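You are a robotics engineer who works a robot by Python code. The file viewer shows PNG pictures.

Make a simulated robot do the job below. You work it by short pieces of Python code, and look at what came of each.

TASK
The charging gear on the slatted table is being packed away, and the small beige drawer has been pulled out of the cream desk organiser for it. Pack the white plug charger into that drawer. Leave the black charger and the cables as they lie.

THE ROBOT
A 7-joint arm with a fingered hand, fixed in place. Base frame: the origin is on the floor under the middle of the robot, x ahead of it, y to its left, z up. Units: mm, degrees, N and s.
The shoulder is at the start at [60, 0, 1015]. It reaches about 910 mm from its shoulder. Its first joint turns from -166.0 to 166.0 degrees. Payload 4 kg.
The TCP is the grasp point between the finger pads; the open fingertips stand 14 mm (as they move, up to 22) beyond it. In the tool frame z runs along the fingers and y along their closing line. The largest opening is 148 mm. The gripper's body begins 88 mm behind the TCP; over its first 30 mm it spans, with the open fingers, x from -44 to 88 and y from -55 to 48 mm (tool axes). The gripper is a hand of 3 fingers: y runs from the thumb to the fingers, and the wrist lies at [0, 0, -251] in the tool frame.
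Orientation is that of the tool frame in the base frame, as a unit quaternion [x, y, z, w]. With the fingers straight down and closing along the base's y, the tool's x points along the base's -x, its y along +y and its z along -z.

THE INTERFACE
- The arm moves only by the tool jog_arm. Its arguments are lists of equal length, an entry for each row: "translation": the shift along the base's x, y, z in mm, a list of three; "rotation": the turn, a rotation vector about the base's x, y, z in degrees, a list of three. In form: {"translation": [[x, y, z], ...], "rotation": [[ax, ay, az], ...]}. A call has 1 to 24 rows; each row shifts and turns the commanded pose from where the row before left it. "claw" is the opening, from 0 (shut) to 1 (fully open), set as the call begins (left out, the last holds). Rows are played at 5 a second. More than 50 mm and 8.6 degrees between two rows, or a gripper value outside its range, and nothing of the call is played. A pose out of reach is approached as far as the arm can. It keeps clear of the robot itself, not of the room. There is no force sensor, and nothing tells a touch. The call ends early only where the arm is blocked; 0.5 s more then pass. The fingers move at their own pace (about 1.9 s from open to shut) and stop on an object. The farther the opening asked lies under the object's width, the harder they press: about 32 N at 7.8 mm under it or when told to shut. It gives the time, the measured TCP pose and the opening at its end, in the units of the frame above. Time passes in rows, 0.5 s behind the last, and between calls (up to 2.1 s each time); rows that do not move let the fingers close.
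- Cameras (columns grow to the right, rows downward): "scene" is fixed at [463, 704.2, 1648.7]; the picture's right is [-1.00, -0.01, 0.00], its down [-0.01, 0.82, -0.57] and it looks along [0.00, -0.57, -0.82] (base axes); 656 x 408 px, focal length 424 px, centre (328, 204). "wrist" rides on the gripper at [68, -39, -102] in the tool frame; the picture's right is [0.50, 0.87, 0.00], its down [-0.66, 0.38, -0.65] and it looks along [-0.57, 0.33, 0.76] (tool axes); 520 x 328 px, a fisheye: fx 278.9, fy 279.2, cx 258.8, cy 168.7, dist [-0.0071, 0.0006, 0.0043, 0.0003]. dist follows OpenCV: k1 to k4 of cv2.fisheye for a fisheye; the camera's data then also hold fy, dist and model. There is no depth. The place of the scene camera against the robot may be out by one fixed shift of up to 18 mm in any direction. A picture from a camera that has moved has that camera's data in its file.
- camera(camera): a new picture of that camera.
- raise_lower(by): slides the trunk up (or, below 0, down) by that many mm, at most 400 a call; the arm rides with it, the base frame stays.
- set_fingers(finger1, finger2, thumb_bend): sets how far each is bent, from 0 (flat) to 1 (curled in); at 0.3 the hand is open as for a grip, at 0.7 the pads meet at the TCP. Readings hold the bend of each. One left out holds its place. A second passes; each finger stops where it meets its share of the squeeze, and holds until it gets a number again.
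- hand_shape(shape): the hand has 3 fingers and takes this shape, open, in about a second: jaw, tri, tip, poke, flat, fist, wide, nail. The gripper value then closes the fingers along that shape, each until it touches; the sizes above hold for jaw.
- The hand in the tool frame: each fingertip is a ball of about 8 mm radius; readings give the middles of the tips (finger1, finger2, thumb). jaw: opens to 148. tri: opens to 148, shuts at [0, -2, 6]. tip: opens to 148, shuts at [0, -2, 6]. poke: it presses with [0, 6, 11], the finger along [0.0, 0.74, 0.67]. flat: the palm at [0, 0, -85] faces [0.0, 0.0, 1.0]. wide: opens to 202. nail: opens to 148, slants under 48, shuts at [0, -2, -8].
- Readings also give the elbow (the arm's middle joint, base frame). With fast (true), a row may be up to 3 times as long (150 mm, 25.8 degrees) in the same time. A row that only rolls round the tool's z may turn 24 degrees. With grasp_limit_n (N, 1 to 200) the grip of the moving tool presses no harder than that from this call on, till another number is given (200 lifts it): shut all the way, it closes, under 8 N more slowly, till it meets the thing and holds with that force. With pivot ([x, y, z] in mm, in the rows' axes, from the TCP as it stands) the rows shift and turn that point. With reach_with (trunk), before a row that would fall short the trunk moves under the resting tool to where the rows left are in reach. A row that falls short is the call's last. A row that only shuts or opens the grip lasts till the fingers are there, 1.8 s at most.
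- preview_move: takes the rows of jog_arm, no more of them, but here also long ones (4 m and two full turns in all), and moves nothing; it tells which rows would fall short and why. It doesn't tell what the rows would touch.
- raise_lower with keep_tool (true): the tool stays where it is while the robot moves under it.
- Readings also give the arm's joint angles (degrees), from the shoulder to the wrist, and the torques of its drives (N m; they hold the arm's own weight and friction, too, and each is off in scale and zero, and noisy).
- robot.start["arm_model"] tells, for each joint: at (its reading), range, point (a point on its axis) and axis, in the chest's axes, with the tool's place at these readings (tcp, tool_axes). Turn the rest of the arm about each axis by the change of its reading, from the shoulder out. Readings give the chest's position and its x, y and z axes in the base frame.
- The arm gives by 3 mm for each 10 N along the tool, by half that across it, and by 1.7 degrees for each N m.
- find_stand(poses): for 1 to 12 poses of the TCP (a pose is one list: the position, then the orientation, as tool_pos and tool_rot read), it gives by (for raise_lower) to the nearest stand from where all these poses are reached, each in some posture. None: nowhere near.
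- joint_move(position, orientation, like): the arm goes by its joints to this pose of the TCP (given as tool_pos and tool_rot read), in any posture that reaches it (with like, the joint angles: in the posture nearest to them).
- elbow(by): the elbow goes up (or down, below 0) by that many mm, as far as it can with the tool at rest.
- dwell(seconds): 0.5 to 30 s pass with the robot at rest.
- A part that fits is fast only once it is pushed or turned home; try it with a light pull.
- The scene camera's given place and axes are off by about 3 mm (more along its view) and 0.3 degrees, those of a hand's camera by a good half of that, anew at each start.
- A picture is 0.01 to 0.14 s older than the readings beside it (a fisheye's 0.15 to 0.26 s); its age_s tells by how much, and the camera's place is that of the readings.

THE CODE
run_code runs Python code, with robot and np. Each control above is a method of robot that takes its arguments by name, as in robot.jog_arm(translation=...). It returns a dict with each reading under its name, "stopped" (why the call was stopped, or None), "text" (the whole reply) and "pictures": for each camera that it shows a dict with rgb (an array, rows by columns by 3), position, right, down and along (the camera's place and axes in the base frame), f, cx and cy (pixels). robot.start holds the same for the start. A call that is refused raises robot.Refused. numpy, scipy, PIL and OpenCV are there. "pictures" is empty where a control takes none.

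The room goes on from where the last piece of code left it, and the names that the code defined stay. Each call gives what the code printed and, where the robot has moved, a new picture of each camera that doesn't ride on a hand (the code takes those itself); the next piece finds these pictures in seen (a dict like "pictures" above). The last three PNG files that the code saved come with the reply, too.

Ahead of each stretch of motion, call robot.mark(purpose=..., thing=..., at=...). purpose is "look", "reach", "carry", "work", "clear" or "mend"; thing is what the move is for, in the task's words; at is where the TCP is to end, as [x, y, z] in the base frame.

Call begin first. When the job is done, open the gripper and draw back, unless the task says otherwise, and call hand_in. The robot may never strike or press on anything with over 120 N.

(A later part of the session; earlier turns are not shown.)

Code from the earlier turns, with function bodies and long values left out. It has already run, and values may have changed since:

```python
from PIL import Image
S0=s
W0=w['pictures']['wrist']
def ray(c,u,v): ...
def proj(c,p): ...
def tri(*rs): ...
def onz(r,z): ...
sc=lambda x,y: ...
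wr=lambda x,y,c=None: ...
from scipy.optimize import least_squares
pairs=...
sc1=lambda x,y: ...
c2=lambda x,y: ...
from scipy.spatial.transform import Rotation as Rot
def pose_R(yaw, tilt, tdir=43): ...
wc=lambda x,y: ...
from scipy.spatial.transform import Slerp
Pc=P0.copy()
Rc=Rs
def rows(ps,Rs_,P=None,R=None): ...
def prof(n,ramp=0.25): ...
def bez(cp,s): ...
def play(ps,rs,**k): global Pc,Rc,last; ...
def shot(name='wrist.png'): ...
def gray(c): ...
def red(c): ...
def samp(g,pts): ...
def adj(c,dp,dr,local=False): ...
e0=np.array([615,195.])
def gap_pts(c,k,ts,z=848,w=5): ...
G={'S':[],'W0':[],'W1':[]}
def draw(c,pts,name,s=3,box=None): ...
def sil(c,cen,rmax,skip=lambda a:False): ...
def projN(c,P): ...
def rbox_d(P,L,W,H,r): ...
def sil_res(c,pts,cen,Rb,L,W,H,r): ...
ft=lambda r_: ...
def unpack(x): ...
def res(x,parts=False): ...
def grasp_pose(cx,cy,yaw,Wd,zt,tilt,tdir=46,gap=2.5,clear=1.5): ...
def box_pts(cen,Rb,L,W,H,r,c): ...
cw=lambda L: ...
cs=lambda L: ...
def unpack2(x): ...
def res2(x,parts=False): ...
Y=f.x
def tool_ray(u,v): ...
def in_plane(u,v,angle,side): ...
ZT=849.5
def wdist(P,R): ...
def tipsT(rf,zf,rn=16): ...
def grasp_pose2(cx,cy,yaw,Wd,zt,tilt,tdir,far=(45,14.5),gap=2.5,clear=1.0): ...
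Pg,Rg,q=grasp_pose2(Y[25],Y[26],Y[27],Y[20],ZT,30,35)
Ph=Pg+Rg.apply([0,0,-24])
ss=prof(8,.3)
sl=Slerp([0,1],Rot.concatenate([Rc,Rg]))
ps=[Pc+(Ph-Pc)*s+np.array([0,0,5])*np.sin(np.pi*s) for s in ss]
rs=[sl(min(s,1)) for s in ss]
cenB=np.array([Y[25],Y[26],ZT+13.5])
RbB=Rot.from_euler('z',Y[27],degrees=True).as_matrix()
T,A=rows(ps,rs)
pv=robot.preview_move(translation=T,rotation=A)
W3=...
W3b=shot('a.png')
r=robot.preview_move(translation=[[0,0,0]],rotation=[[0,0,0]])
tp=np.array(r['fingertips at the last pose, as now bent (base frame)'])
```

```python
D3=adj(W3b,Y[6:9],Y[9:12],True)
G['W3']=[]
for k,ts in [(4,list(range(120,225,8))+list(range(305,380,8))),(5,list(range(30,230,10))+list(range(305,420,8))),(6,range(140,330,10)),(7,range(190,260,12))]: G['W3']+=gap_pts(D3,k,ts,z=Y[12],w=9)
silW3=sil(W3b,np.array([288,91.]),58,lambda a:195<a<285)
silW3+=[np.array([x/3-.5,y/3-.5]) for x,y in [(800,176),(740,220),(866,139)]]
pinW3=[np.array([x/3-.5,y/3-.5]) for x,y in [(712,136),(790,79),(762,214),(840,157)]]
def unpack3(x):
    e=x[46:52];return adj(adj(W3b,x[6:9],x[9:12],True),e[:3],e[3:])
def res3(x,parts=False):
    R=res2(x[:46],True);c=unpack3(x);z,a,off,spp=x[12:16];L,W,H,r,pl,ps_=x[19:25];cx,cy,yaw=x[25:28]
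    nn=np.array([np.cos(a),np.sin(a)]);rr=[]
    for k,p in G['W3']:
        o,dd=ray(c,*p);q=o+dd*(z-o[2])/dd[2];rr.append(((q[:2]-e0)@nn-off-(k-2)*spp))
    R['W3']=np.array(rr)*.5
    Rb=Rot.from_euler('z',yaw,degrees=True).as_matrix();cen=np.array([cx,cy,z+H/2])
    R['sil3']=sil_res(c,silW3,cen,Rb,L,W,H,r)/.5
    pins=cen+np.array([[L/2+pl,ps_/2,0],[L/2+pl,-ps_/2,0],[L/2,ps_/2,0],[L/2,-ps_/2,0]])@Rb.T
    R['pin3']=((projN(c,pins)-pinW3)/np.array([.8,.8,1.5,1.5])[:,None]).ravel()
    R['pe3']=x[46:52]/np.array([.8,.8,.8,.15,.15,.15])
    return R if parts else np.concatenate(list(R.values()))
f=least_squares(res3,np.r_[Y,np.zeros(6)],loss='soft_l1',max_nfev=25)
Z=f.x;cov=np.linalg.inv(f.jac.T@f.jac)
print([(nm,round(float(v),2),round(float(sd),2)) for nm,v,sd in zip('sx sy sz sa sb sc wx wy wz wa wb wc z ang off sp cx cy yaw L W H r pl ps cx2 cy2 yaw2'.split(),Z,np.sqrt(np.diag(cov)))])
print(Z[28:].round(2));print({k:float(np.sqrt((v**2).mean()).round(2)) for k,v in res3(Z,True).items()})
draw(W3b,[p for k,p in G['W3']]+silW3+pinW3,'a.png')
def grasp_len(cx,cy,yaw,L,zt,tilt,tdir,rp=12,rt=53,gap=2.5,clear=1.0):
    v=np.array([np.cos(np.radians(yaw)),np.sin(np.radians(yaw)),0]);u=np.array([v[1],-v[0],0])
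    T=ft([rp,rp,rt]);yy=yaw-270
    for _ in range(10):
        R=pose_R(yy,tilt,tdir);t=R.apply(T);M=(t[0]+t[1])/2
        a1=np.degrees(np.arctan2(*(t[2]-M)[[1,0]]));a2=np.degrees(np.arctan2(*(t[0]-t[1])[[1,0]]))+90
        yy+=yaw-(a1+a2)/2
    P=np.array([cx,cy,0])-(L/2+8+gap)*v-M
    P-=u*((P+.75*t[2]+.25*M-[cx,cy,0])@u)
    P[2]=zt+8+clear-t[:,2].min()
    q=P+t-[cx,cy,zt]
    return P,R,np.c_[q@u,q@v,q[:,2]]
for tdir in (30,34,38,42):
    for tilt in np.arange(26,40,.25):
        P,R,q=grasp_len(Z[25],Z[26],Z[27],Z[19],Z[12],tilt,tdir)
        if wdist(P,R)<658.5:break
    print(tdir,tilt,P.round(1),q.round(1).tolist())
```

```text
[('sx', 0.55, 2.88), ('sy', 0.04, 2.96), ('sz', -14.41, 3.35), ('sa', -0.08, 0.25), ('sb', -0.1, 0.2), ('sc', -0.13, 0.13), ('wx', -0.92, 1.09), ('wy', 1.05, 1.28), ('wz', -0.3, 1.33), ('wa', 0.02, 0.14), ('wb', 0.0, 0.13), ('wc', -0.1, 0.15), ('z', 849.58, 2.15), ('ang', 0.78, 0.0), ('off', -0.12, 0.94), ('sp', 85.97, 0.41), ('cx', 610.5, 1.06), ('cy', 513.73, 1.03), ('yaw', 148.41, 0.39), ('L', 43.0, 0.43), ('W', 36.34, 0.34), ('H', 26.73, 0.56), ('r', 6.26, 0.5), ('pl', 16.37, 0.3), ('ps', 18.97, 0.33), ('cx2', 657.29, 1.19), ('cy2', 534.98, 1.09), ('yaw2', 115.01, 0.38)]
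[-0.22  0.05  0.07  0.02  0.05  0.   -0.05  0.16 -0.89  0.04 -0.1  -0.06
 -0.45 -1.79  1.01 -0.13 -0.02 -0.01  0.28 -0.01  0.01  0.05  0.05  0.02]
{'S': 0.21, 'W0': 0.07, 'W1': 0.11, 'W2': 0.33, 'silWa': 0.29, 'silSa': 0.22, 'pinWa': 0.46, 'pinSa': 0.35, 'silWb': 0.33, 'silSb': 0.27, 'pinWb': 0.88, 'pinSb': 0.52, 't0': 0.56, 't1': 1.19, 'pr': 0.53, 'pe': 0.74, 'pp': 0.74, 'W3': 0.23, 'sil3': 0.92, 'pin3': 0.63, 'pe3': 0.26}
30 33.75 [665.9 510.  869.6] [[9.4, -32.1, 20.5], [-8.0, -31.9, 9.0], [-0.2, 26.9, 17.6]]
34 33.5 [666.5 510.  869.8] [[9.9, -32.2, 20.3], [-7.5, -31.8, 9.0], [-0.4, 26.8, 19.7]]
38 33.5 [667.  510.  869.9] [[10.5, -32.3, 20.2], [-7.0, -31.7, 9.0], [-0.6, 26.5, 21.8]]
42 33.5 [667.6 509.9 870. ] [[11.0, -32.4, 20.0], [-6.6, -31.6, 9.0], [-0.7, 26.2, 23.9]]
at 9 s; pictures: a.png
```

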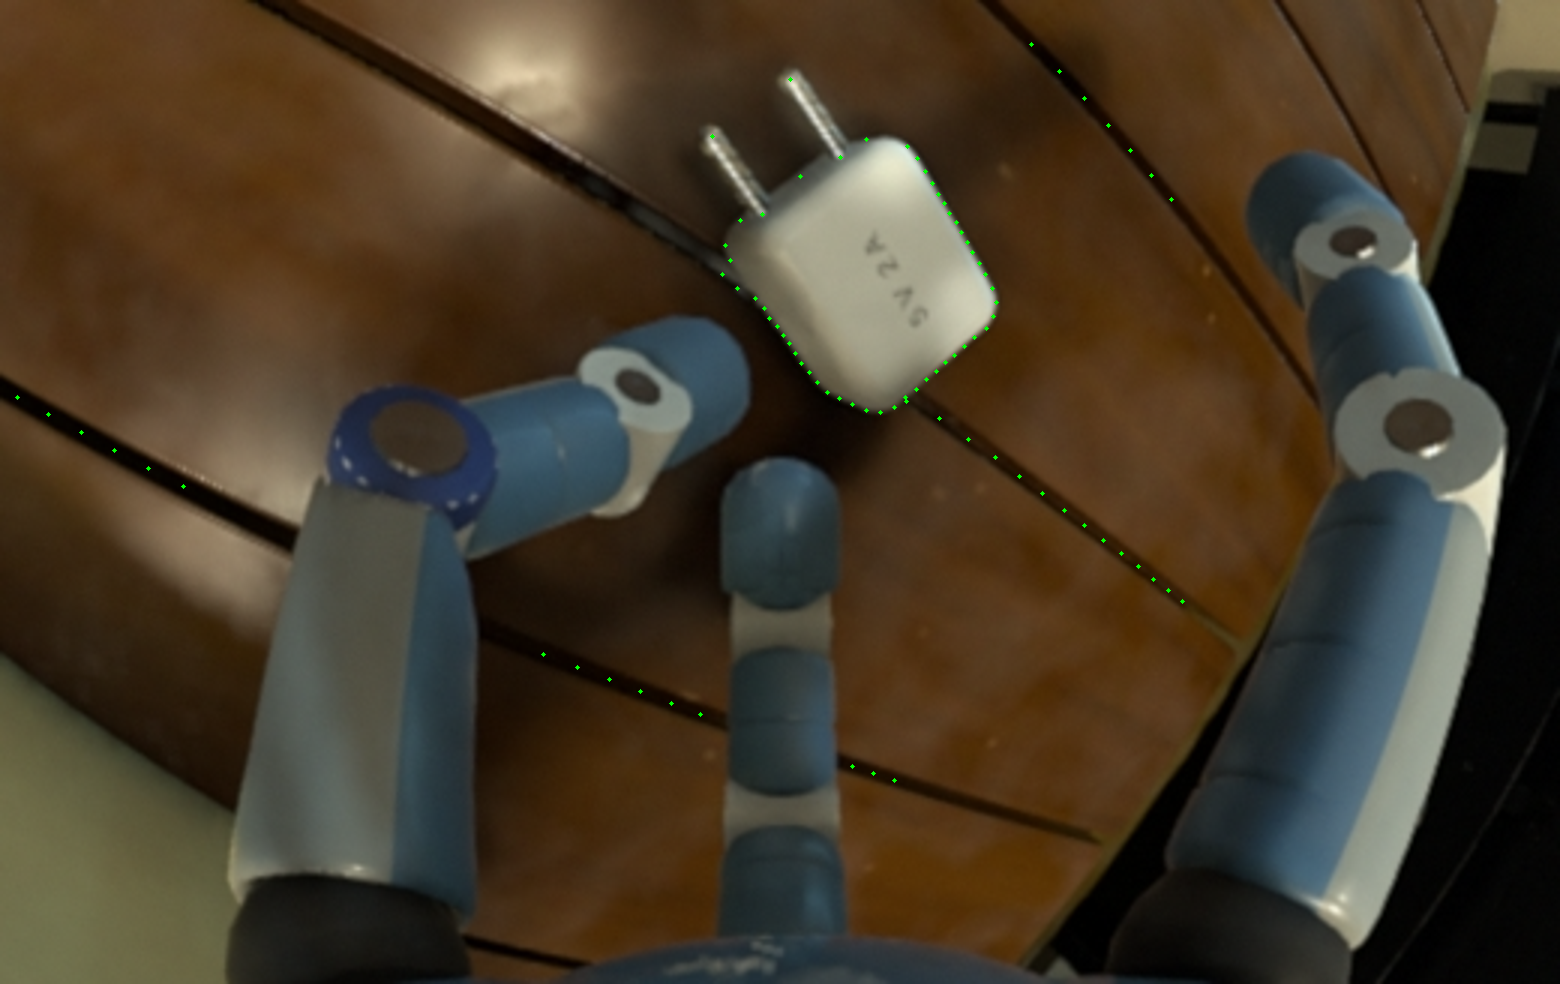

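```python
ZT=Z[12];cenB=np.array([Z[25],Z[26],ZT+Z[21]/2]);RbB=Rot.from_euler('z',Z[27],degrees=True).as_matrix()
def hand_spheres(rs_):
    out=[]
    for r_,a in zip(rs_,(30,150,270)):
        e=np.array([np.cos(np.radians(a)),np.sin(np.radians(a)),0]);k=[8,16,40,65,82,90]
        J1=np.array([33,-96]);J2=np.array([np.interp(r_,k,[43,47,59,66,64,68]),np.interp(r_,k,[-42,-43,-48,-52,-50.5,-53])])
        J3=np.array([np.interp(r_,k,[21,27,49,69.3,75.5,82]),np.interp(r_,k,[-17,-17.7,-19,-19.6,-20,-24])]);Tp=np.array([r_,6.])
        for a_,b_,r0,r1 in ((Tp,J3,8.1,12),(J3,J2,12,14),(J2,J1,14,14)):
            for s in np.linspace(0,1,7):
                p=a_+(b_-a_)*s;out.append(np.r_[e*p[0]+[0,0,p[1]],r0+(r1-r0)*s])
    return np.array(out)
def clear_ch(P,R,rs_):
    S=hand_spheres(rs_);w=P+R.apply(S[:,:3]);q=(w-cenB)@RbB
    body=(rbox_d(q,43,36.4,26.8,4)-S[:,3]).min()
    pin=min((np.linalg.norm(np.c_[q[:,0]-np.clip(q[:,0],21,38),q[:,1]-s*9.5,q[:,2]],axis=1)-2.2-S[:,3]).min() for s in(-1,1))
    tab=(w[:,2]-S[:,3]-ZT).min()
    S2_=np.r_[S,[[0,0,-110,52],[0,0,-160,45]]];w=P+R.apply(S2_[:,:3])
    org=(np.hypot(np.maximum((w[:,:2]-[509,446])@np.array([.85,.527]),0),np.maximum(w[:,2]-952,0))-S2_[:,3]).min()
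    return np.round([body,pin,tab,org],1)
Pg,Rg,q=grasp_len(Z[25],Z[26],Z[27],Z[19],ZT,33.5,38.5,gap=3);print(Pg,q.round(1),wdist(Pg,Rg))
print('shape here',[clear_ch(Pc,Rc,[90-78*s,16-4*s,16+54*s]).tolist() for s in (0,.33,.66,1)])
Ph=Pg+Rg.apply([0,0,-14])
ss=prof(8,.3);sl=Slerp([0,1],Rot.concatenate([Rc,Rg]))
ps=[bez([Pc,Pc+[12,-16,10],Pg+Rg.apply([0,0,-34])+[2,-5,0],Ph],s) for s in ss];rs=[sl(min(s*1.1,1)) for s in ss]
for p,r in zip(ps,rs): print(p.round(),round(wdist(p,r),1),clear_ch(p,r,[12,12,70]))
print('final',clear_ch(Pg,Rg,[12,12,70]),clear_ch(Pg,Rg,[12,12,60]))
T,A=rows(ps+[Pg],rs+[Rg]);pv=robot.preview_move(translation=T,rotation=A);print(pv['text'],np.linalg.norm(A,axis=1).max())
```

```text
[667.3245205  509.51164463 869.92914391] [[ 10.5 -32.9  20.2]
 [ -7.  -32.1   9. ]
 [ -0.6  26.   22.1]] 657.5501992499983
shape here [[15.4, 27.2, 21.6, 35.8], [15.0, 31.7, 21.8, 35.8], [14.5, 38.3, 19.1, 35.8], [8.2, 28.5, 16.3, 35.8]]
[626. 516. 891.] 648.0 [ 9.  30.6 18.1 36.2]
[631. 511. 894.] 646.5 [10.7 36.4 22.9 37.6]
[638. 505. 896.] 645.2 [12.4 36.  28.  40. ]
[645. 501. 896.] 645.1 [13.5 29.4 27.5 42.4]
[652. 499. 893.] 646.0 [11.7 23.4 24.5 44.9]
[658. 501. 888.] 647.6 [ 7.9 18.  19.1 47.3]
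[661. 503. 883.] 650.0 [ 5.2 14.1 14.4 49.4]
[661. 505. 882.] 651.1 [ 4.3 12.5 12.6 50.3]
final [ 2.5  4.1  0.9 50.3] [ 2.5  2.6  0.9 50.3]
every row is in reach
fingertips at the last pose, as now bent (base frame): [[749.0, 495.0, 906.0], [662.0, 499.0, 857.0], [663.0, 524.0, 868.0]] 5.512993455686494
at 9 s; pictures: scene
```

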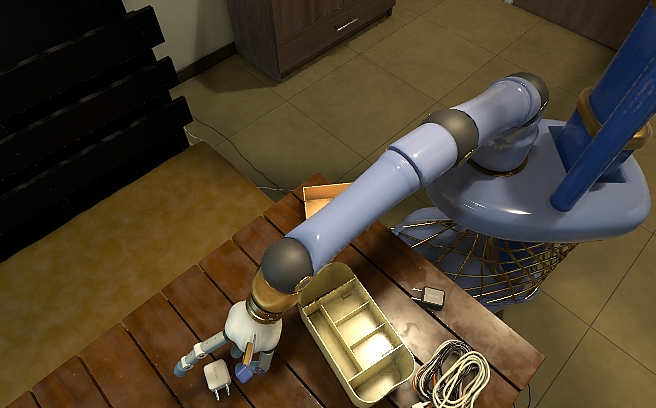

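```python
robot.mark(purpose='mend',thing='white plug charger',at=[float(v) for v in Pg])
r=robot.set_fingers(finger1=0.68,finger2=0.68,thumb_bend=0.37);print(r['bend'],r['fingertips'])
rr=np.linalg.norm(np.array(r['fingertips'])[:,:2],axis=1)
if rr[0]<35 and rr[2]>58:
    L4=play(ps,rs)
    W4=shot()
    D4=adj(W4,Z[6:9],Z[9:12],True)
    R4=Rot.from_quat(L4['tool_rot']);P4=np.array(L4['tool_pos'])
    tw=P4+R4.apply(L4['fingertips']);print(((tw-cenB)@RbB+[0,0,13.4]).round(1))
    draw(W4,list(box_pts(cenB,RbB,*Z[19:23],D4))+list(projN(D4,tw)),'wrist.png')
```

```text
[0.51, 0.68, 0.39] [[37.0, 21.3, 9.4], [-9.5, 6.2, 5.7], [-0.2, -70.9, 5.3]]
at 11 s; pictures: scene
```

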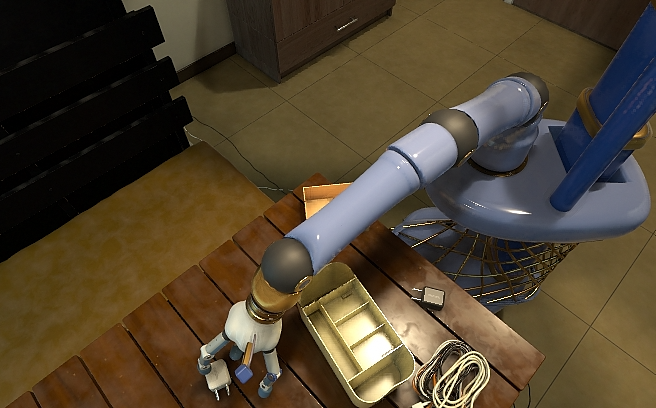

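```python
def tips_now():
    r=robot.preview_move(translation=[[0,0,0]],rotation=[[0,0,0]])
    return Rc.inv().apply(np.array(r['fingertips at the last pose, as now bent (base frame)'])-Pc).round(1)
tn=tips_now();print(tn)
rr=np.linalg.norm(tn[:,:2],axis=1)
if rr[0]<25 and rr[2]>58:
    L4=play(ps,rs)
    W4=shot()
    D4=adj(W4,Z[6:9],Z[9:12],True)
    R4=Rot.from_quat(L4['tool_rot']);P4=np.array(L4['tool_pos'])
    tw=P4+R4.apply(L4['fingertips']);print(((tw-cenB)@RbB+[0,0,13.4]).round(1))
    draw(W4,list(box_pts(cenB,RbB,*Z[19:23],D4))+list(projN(D4,tw)),'wrist.png')
else: shot()
```

```text
[[ 36.6  21.1   8.7]
 [-10.2   6.7   4.6]
 [ -0.  -70.7   4.6]]
at 11 s; pictures: scene, wrist.png
```

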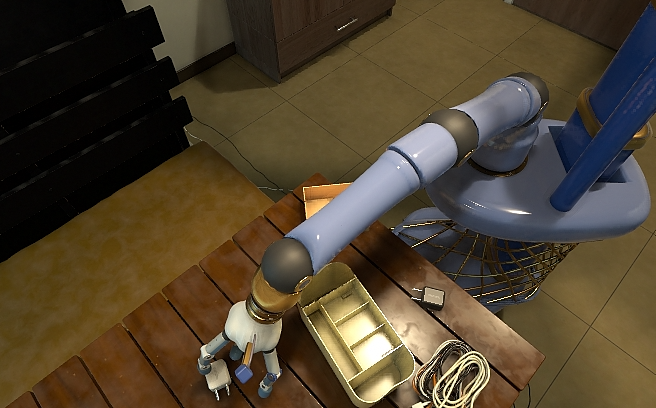

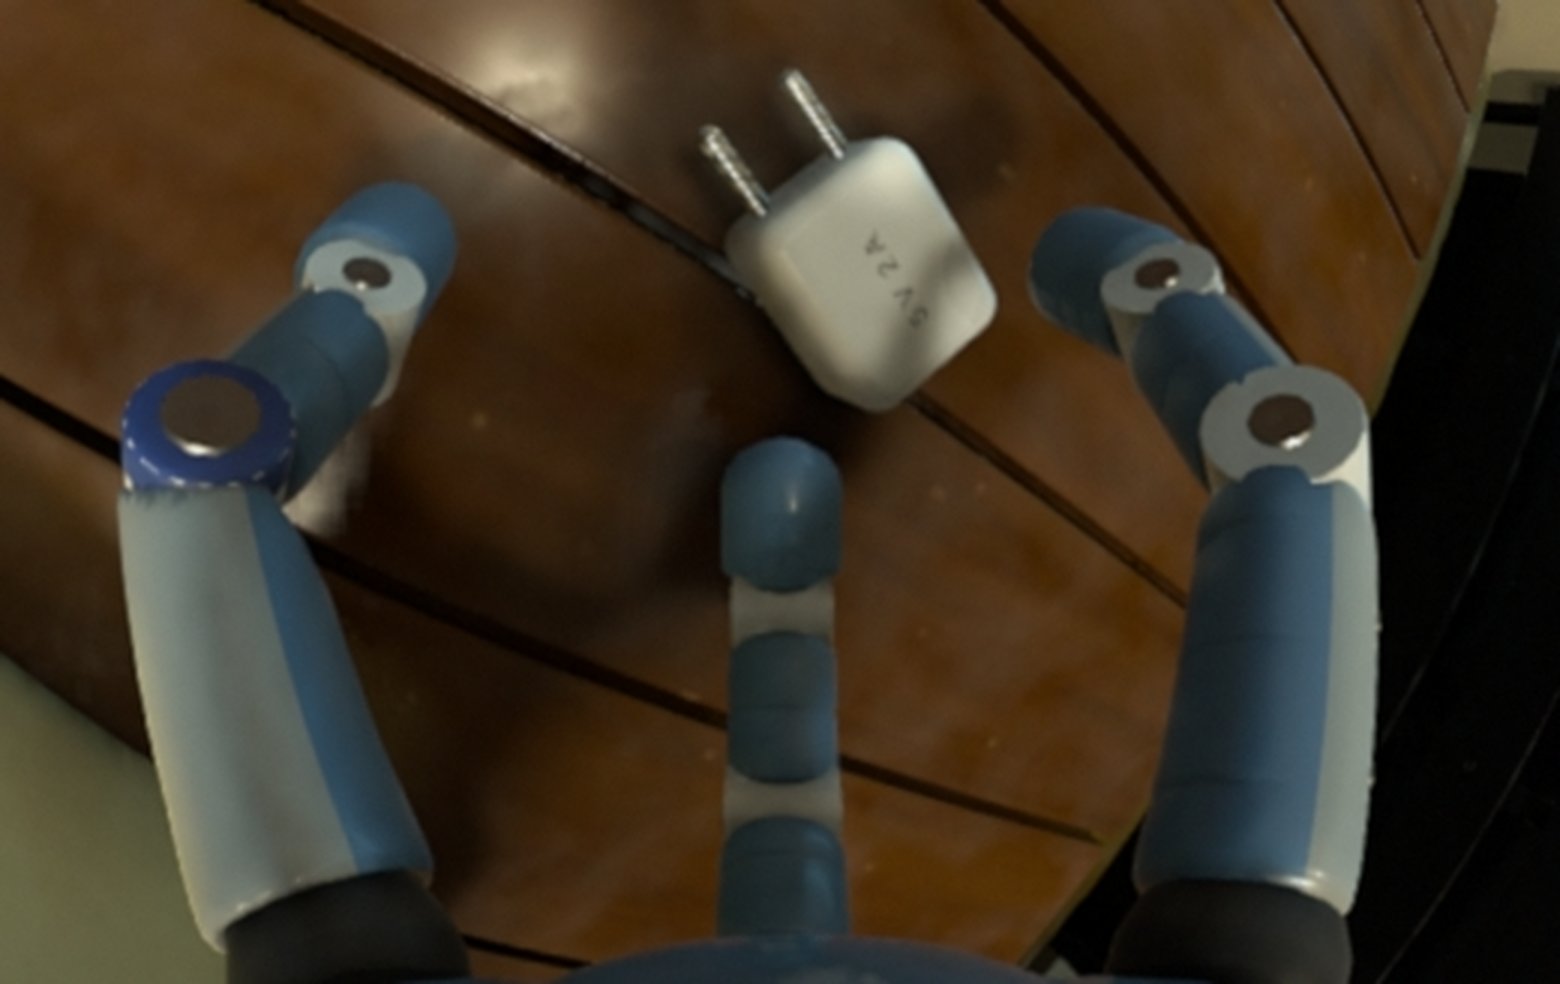

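```python
print([clear_ch(p,r,[43,12,70]).tolist() for p,r in zip(ps,rs)])
L4=play(ps,rs)
if np.hypot(*L4['fingertips'][0][:2])>16:
    L4=robot.set_fingers(finger1=0.68);print(L4['text'])
W4=shot()
D4=adj(W4,Z[6:9],Z[9:12],True)
R4=Rot.from_quat(L4['tool_rot']);P4=np.array(L4['tool_pos'])
tw=P4+R4.apply(L4['fingertips']);print(((tw-cenB)@RbB+[0,0,13.4]).round(1))
draw(W4,list(box_pts(cenB,RbB,*Z[19:23],D4))+list(projN(D4,tw)),'wrist.png')
```

```text
[[14.1, 38.9, 18.1, 36.2], [13.8, 43.1, 22.9, 37.6], [13.8, 36.0, 28.0, 40.0], [13.5, 29.4, 27.5, 42.4], [11.7, 23.4, 24.5, 44.9], [7.9, 18.0, 19.1, 47.3], [5.2, 14.1, 14.4, 49.4], [4.3, 12.5, 12.6, 50.3]]
t: 12.9
tool_pos: [661.0, 504.0, 882.9]
tool_rot: [0.934, 0.208, 0.261, -0.126]
finger_gap: 62.6
shape: fingers
bend: [0.68, 0.68, 0.39]
fingertips: [[9.3, 5.6, 6.5], [-9.5, 6.2, 5.7], [-0.2, -70.9, 5.3]]
joint angles: [-44.6, 65.6, -14.0, 37.0, 15.0, 44.8, 99.9]
joint torques: [0.22, -20.81, -1.43, -6.33, -0.09, -0.61, 0.02]
elbow: [296.7, 219.7, 1123.4]
joints allow a turn about the tool's z of: [80.0, -290.0]
trunk travel left (down, up): [-450.0, 140.0]
chest position: [0.0, 0.4, 1013.4]
chest axes: [[1.0, 0.0, -0.0001], [0.0, 1.0, -0.0002], [0.0001, 0.0002, 1.0]]
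cmd [661.3 504.7 881.6] err [-0.3 -0.7  1.3] [ 0.09 -0.19 -0.1 ]
[[-34.7  -1.8  32.3]
 [-34.7  14.4  22.7]
 [ 41.3   9.8  37.8]]
at 13 s; pictures: scene, wrist.png
```

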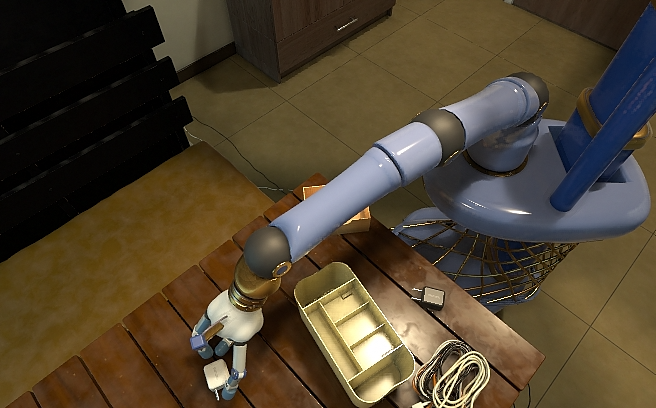

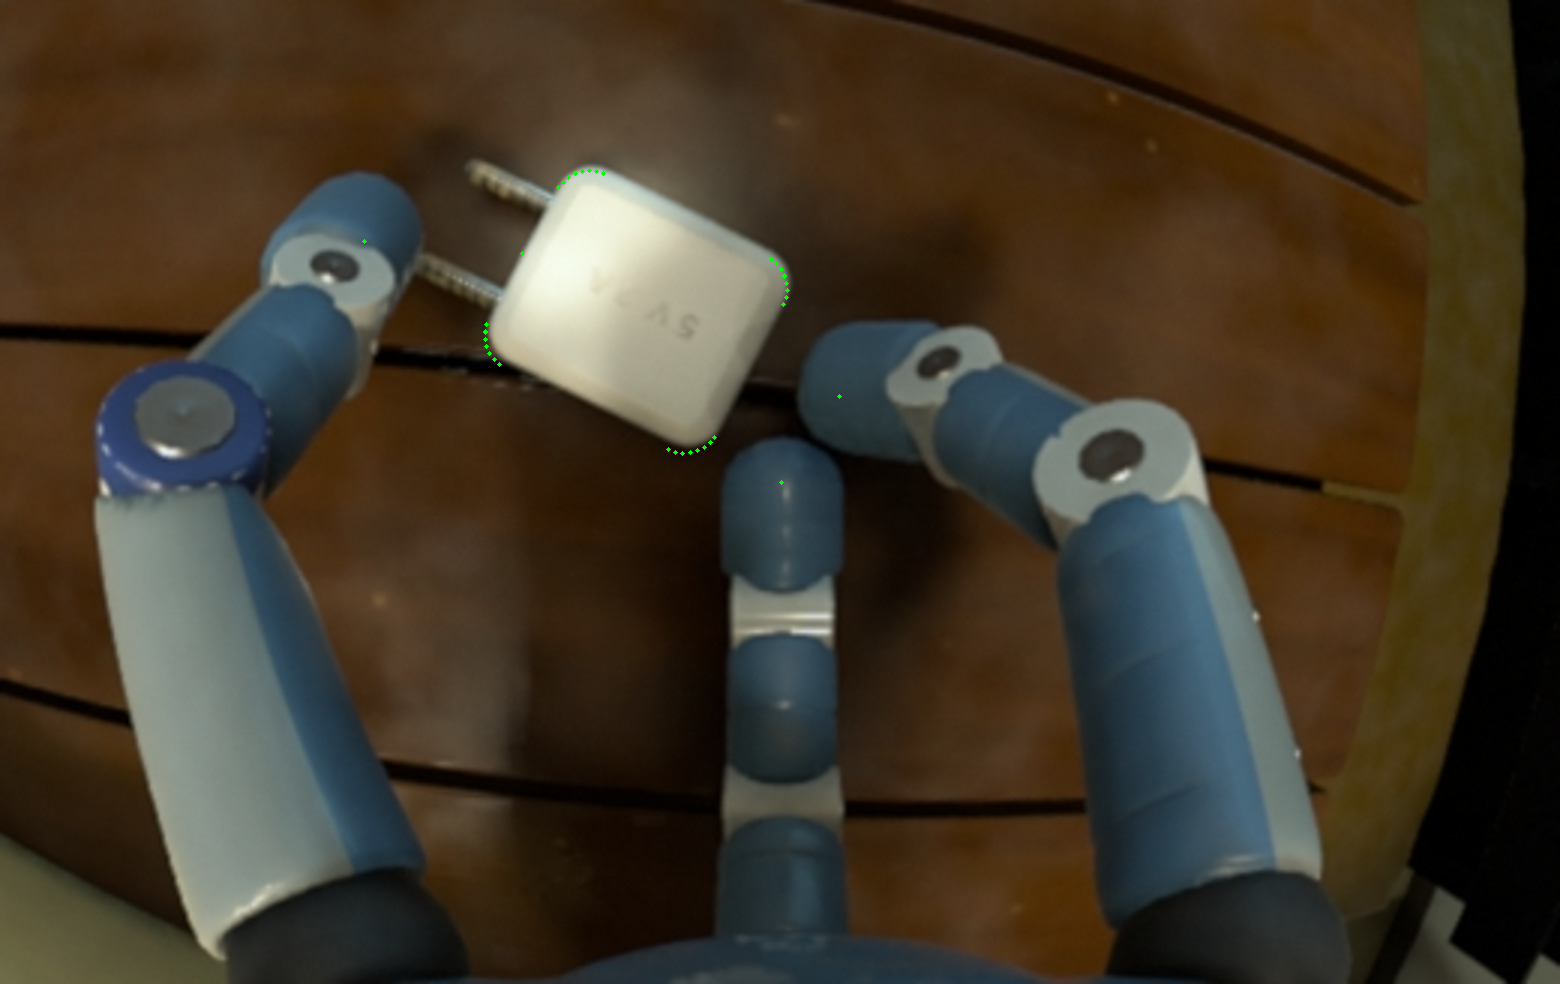

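```python
Pg2=Pg+np.array([1.0,1.2,-0.4]);print(wdist(Pg2,Rg))
robot.mark(purpose='reach',thing='white plug charger',at=[float(v) for v in Pg2])
L5=play([Pc+(Pg2-Pc)*s for s in (.4,.8,1)],[Rg]*3)
def tips_ch(L):
    tw=np.array(L['tool_pos'])+Rot.from_quat(L['tool_rot']).apply(L['fingertips']);return ((tw-cenB)@RbB+[0,0,13.4]).round(1)
print(tips_ch(L5))
W5=shot('a.png')
if not L5['stopped'] and np.linalg.norm(np.array(L5['tool_pos'])-Pg2)<3.5:
    L6=robot.set_fingers(thumb_bend=0.58);print(L6['text']);print(tips_ch(L6))
    W6=shot()
```

```text
659.0417414057391
t: 13.8
tool_pos: [668.7, 510.9, 869.5]
tool_rot: [0.934, 0.208, 0.26, -0.126]
finger_gap: 62.6
shape: fingers
bend: [0.68, 0.68, 0.39]
fingertips: [[9.3, 5.6, 6.5], [-9.5, 6.2, 5.7], [-0.2, -70.9, 5.3]]
joint angles: [-43.8, 70.7, -14.3, 28.7, 14.9, 47.8, 101.2]
joint torques: [0.05, -21.68, -1.08, -6.19, -0.01, -0.76, 0.02]
elbow: [304.7, 223.3, 1094.2]
joints allow a turn about the tool's z of: [70.0, -280.0]
trunk travel left (down, up): [-450.0, 140.0]
chest position: [0.0, 0.5, 1013.4]
chest axes: [[1.0, 0.0, -0.0001], [0.0, 1.0, -0.0003], [0.0001, 0.0003, 1.0]]
cmd [668.3 510.7 869.5] err [ 0.4  0.2 -0. ] [ 0.06 -0.08 -0.09]
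[[-31.7 -11.7  18.8]
 [-31.7   4.5   9.3]
 [ 44.3  -0.1  24.5]]
t: 15.0
tool_pos: [666.2, 509.1, 870.9]
tool_rot: [0.934, 0.208, 0.26, -0.126]
finger_gap: 39.0
shape: fingers
bend: [0.66, 0.67, 0.54]
fingertips: [[9.4, 11.2, 6.3], [-9.1, 12.6, 5.9], [0.4, -42.2, 7.2]]
joint angles: [-43.8, 70.6, -14.3, 28.9, 14.9, 47.7, 101.1]
joint torques: [0.33, -19.87, -1.08, -5.68, -0.11, -0.35, 0.03]
elbow: [304.7, 223.3, 1094.2]
trunk travel left (down, up): [-450.0, 140.0]
chest position: [-0.1, 0.4, 1013.4]
chest axes: [[1.0, 0.0, 0.0], [0.0, 1.0, -0.0001], [0.0, 0.0001, 1.0]]
[[-37.9  -8.9  19.7]
 [-38.6   6.9   9.9]
 [ 15.5   0.3  20.9]]
at 15 s; pictures: scene, a.png, wrist.png
```

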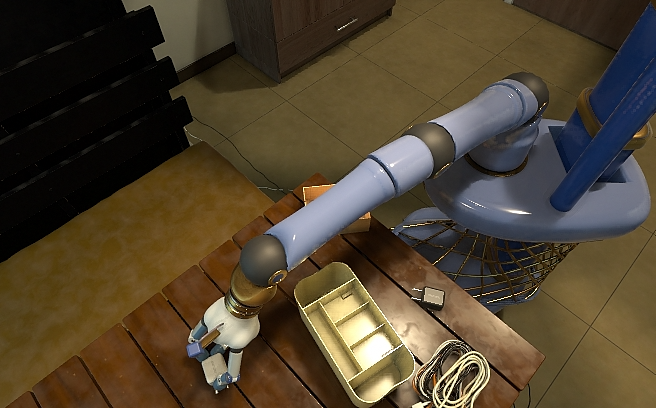

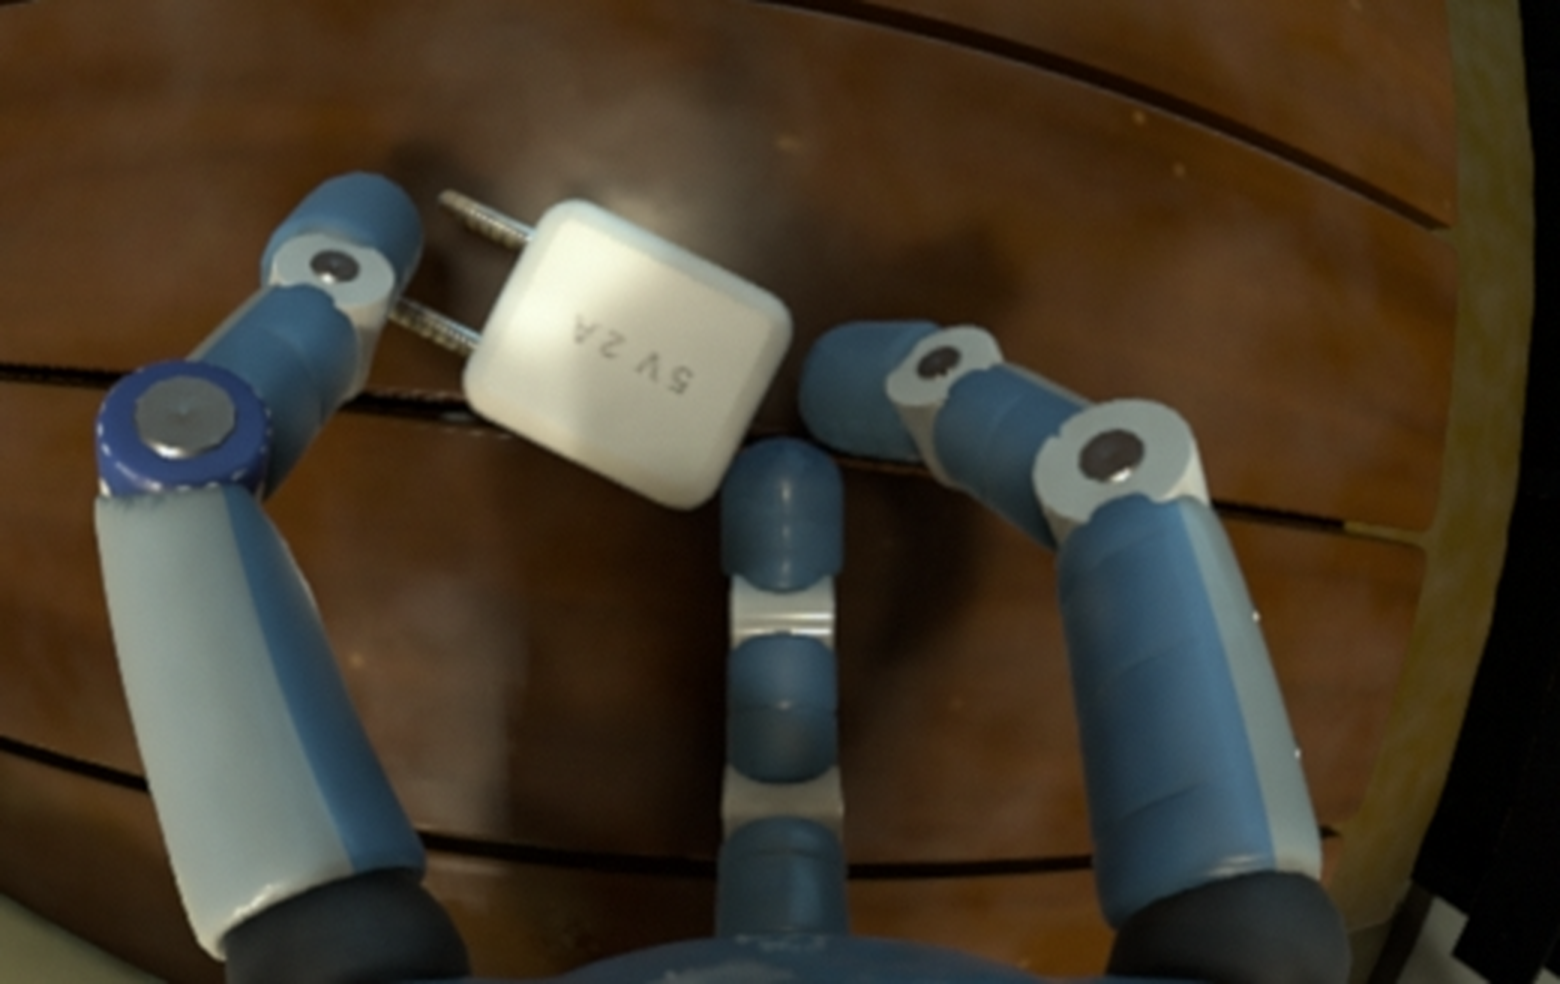

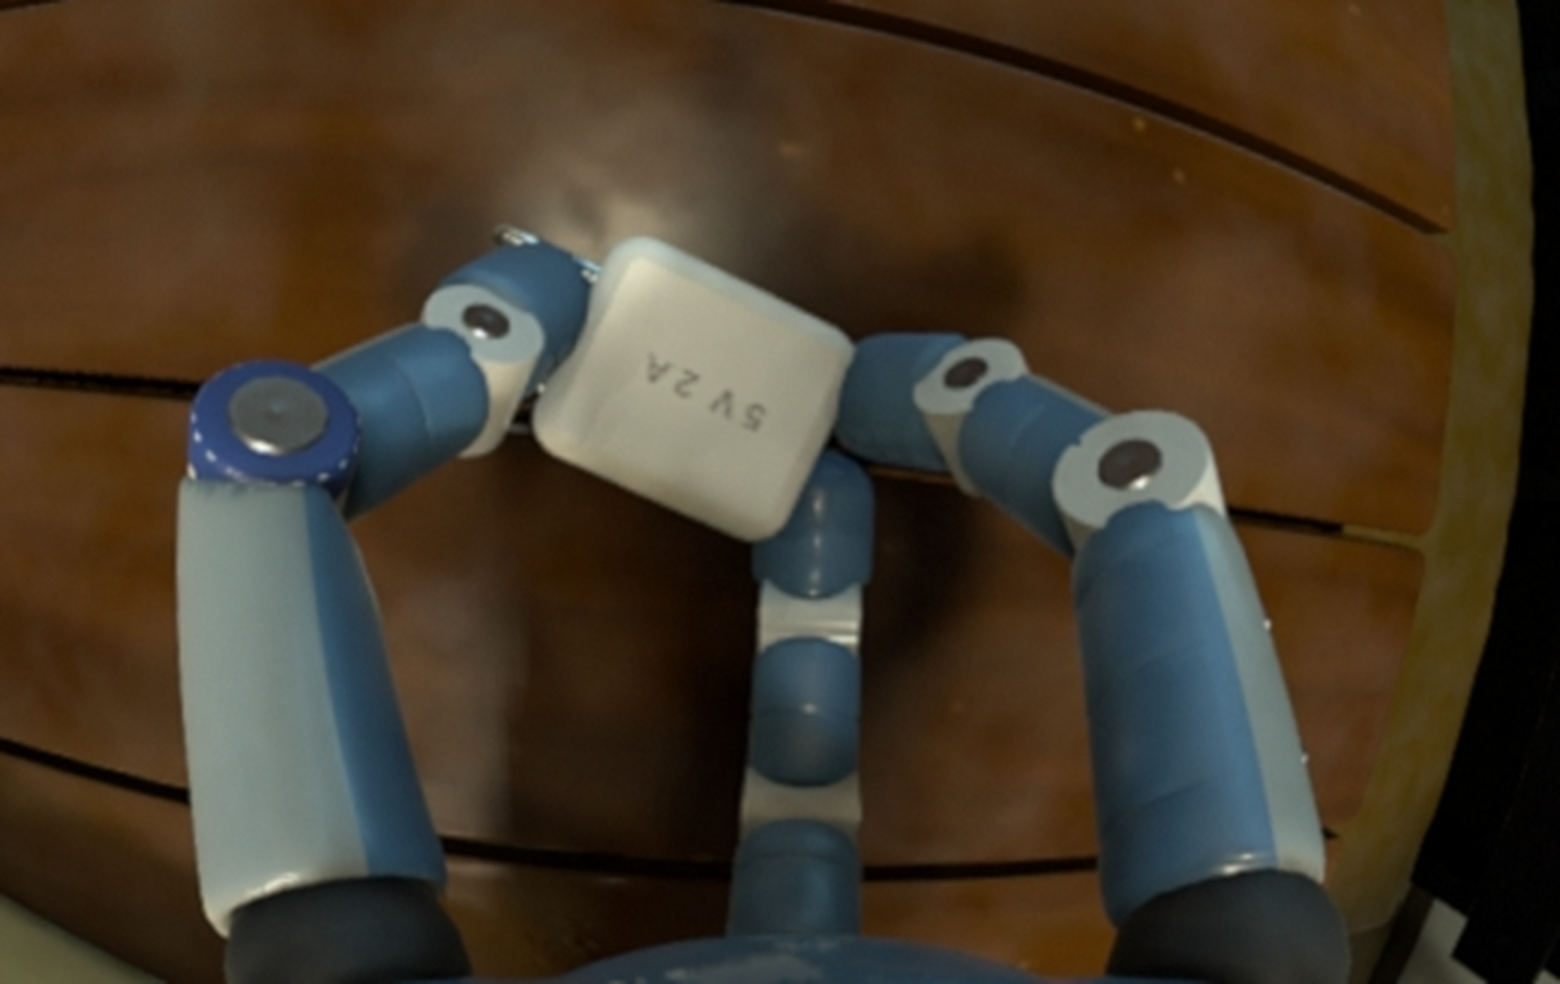

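```python
S2,A2,B2,C2=unpack2(Z[:46])
Image.fromarray(S0['rgb']).crop((295,172,380,245)).resize((1275,1095),Image.BICUBIC).save('crop.png')
Image.fromarray(W0['rgb']).crop((335,35,435,160)).resize((1000,1250),Image.BICUBIC).save('crop2.png')
s2=lambda x,y: ray(S2,x/5+199.5,y/5+159.5)
for a,b in pairs[1:4]: print(tri(s2(*a),wr(*b,A2)))
print('W1',tri(s2(540,323),wr(1197,447,A2)),tri(s2(850,290),wr(50,862,B2)))
for zr in (897,900,903): print(zr,[onz(s2(*p),zr).tolist() for p in [(517,140),(812,108),(850,290),(540,323)]])
print([onz(s2(*p),ZT).tolist() for p in [(543,387),(848,352)]])
# charger in the hand
def fit_hand(W,L,pts,x0):
    c=adj(W,Z[6:9],Z[9:12],True);P=np.array(L['tool_pos']);R=Rot.from_quat(L['tool_rot'])
    def rs_(x):
        Rb=(R*Rot.from_rotvec(x[3:],degrees=True)*x0[1]).as_matrix();cen=P+R.apply(x0[0]+x[:3])
        return np.r_[sil_res(c,pts,cen,Rb,*Z[19:23])/.5,x[:3]/3,x[3:]/4]
    f=least_squares(rs_,np.zeros(6),loss='soft_l1');return x0[0]+f.x[:3],Rot.from_rotvec(f.x[3:],degrees=True)*x0[1],f
silH=sil(W6,np.array([231,129.]),62,lambda a:(160<a<225) or (a<12) or a>350)
c0=(Rc.inv().apply(cenB-9*RbB[:,0]-Pc),Rc.inv()*Rot.from_matrix(RbB))
ch_p,ch_R,f=fit_hand(W6,L5,silH,c0);print(c0[0],ch_p,f.x.round(1),np.abs(f.fun).mean())
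draw(W6,silH,'wrist.png')
```

```text
(array([523.6, 157.2, 898.6]), [0.1, 0.1])
(array([395.2, 124.6, 880.6]), [1.3, 1.3])
(array([510.2, 251.5, 901.3]), [0.1, 0.1])
W1 (array([510.2, 251.5, 901.3]), [0.1, 0.1]) (array([394.9, 209.8, 876.1]), [16.1, 16.1])
897 [[523.8, 155.9, 897.0], [395.4, 137.2, 897.0], [383.0, 231.6, 897.0], [510.4, 248.9, 897.0]]
900 [[523.6, 158.2, 900.0], [395.7, 139.5, 900.0], [383.4, 233.5, 900.0], [510.2, 250.8, 900.0]]
903 [[523.3, 160.4, 903.0], [396.0, 141.8, 903.0], [383.7, 235.5, 903.0], [510.0, 252.6, 903.0]]
[[510.9, 251.6, 849.6], [380.1, 232.9, 849.6]]
[ -3.92396338 -16.6596174    7.90016033] [ -3.42781278 -14.90529471   9.2409149 ] [ 0.5  1.8  1.3  2.  -1.  -0.8] 0.20261468002541283
at 15 s; pictures: crop.png, crop2.png, wrist.png
```

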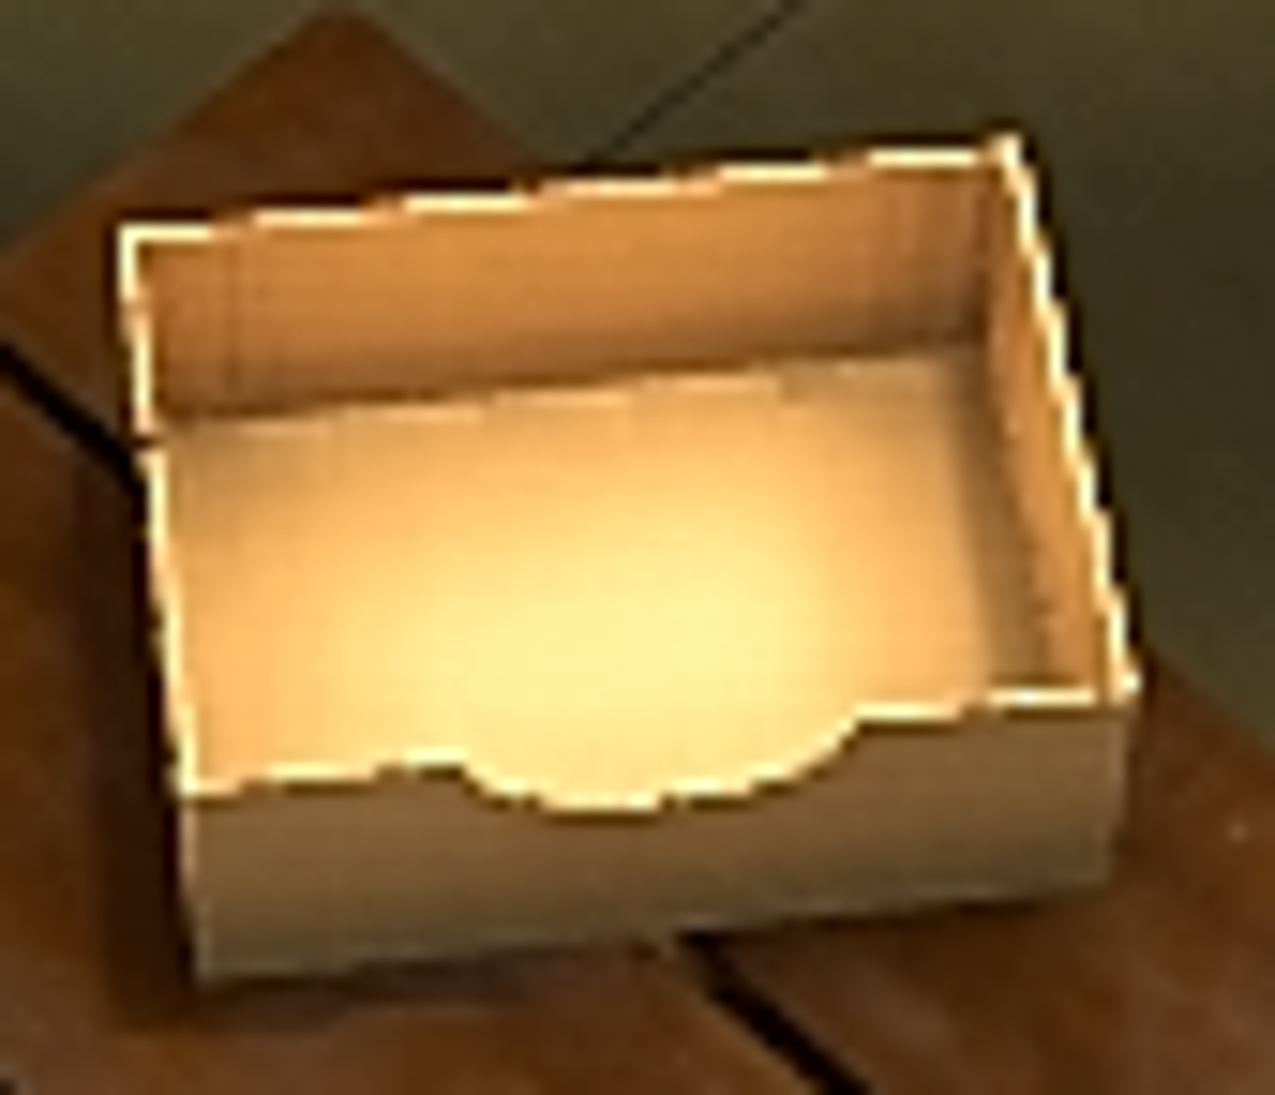

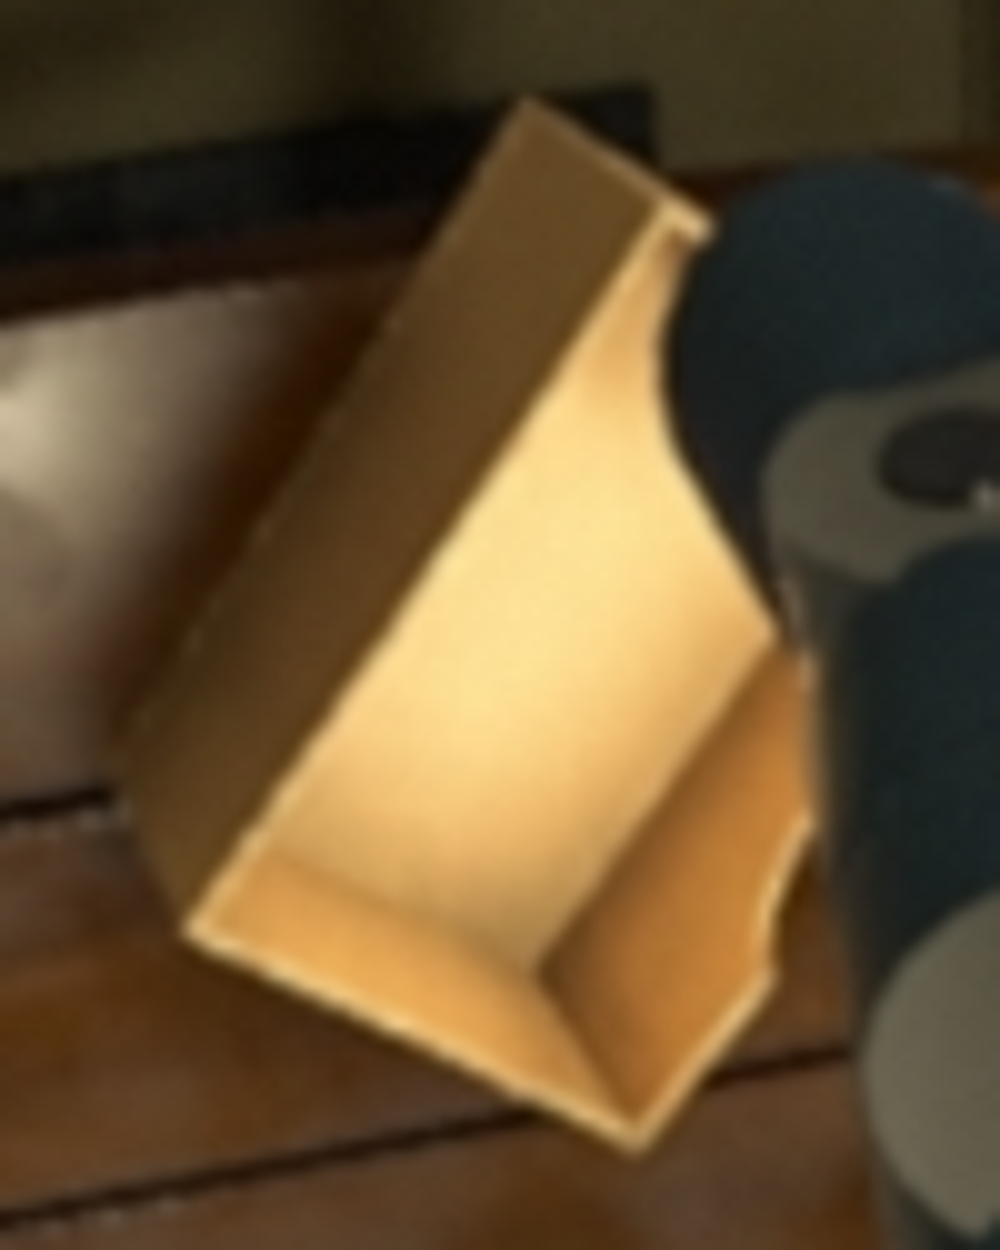

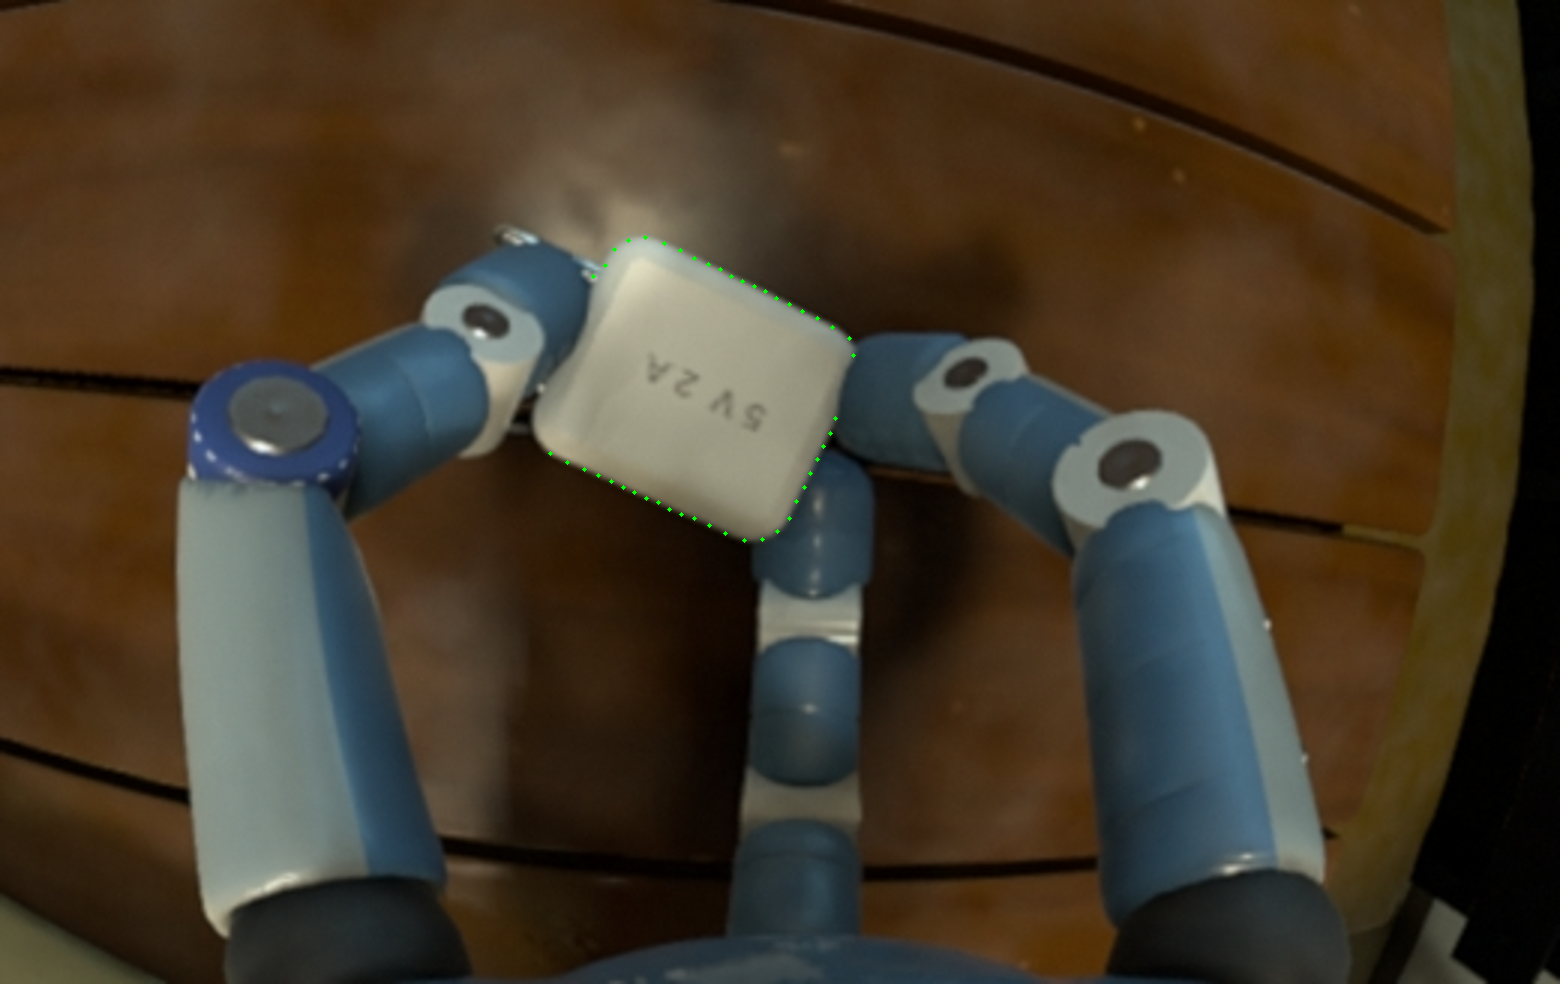

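```python
ch_p,ch_R,f=fit_hand(W6,L6,silH,c0);print(ch_p,f.x.round(1))
DC=np.array([453.2,195.5,ZT]);DY=8.0
Rd=Rot.from_euler('z',DY,degrees=True).as_matrix()
dirs=np.array([[a,b,c] for a in(-1,1) for b in(-1,1) for c in(-1,1)])
def ch_spheres():
    S=[np.r_[d_*(Z[19:22]/2-5.5),5.5] for d_ in dirs]+[np.array([38,s*9.5,0,2.3]) for s in(-1,1)]
    S=np.array(S);S[:,:3]=ch_p+ch_R.apply(S[:,:3]);return S
def held_spheres(rt):
    S=hand_spheres([11,11,rt]);return S
def wall_clear(P,R,S):
    q=(P+R.apply(S[:,:3])-DC)@Rd
    dx=np.abs(np.abs(q[:,0])-63.5)-1.2;dy=np.abs(np.abs(q[:,1])-46.5)-1.2
    inx=np.abs(q[:,0])<63.5;iny=np.abs(q[:,1])<46.5
    d=np.where(inx&iny,np.minimum(dx,dy),np.hypot(np.maximum(np.abs(q[:,0])-64.7,0),np.maximum(np.abs(q[:,1])-47.7,0)))
    return (np.hypot(np.maximum(d,0),np.maximum(q[:,2]-51,0))-S[:,3]).min()
def place_pose(yaw,roll,dx,dy,drop=1.0):
    Rb=Rot.from_euler('z',yaw,degrees=True)*Rot.from_euler('x',roll,degrees=True)
    R=Rb*ch_R.inv();P=DC+Rd@np.array([dx,dy,0])-R.apply(ch_p)
    S=ch_spheres();P[2]+=ZT+2.2+drop-((P+R.apply(S[:,:3]))[:,2]-S[:,3]).min()
    return P,R
def score(yaw,roll,dx,dy):
    P,R=place_pose(yaw,roll,dx,dy);Sh=held_spheres(58);Sf=hand_spheres([16,16,43])
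    return min(wall_clear(P,R,Sh),wall_clear(P,R,Sf),wall_clear(P,R,ch_spheres()))
for roll in (0,5,10,15,20,25,33):
    best=max((score(y,roll,dx,dy),y,dx,dy) for y in range(158,222,6) for dx in range(-16,22,3) for dy in range(-6,26,3))
    P,R=place_pose(best[1],roll,*best[2:]);print(roll,np.round(best,1),P.round(1),round(np.degrees(np.arccos(-R.apply([0,0,1])[2])),1))
```

```text
[ -1.67444023 -15.17472668  12.07134731] [ 2.2  1.5  4.2  1.7 -1.4 -0.9]
0 [ -1.5 212.  -16.   15. ] [451.9 212.4 875.3] 34.5
5 [ -1. 206. -10.  15.] [457.8 212.2 876.8] 29.6
10 [  0.5 206.  -10.   12. ] [457.9 210.  878.2] 24.7
15 [  0.6 206.  -10.    9. ] [457.9 207.8 879.4] 19.8
20 [  1.8 212.  -10.    0. ] [458.1 201.3 880.4] 15.1
25 [  3.9 212.   -7.   -6. ] [461.4 196.6 881.3] 10.7
33 [  4.5 170.   -4.   12. ] [463.8 204.6 882.3] 5.7
at 15 s; pictures: none, as the robot has not moved
```

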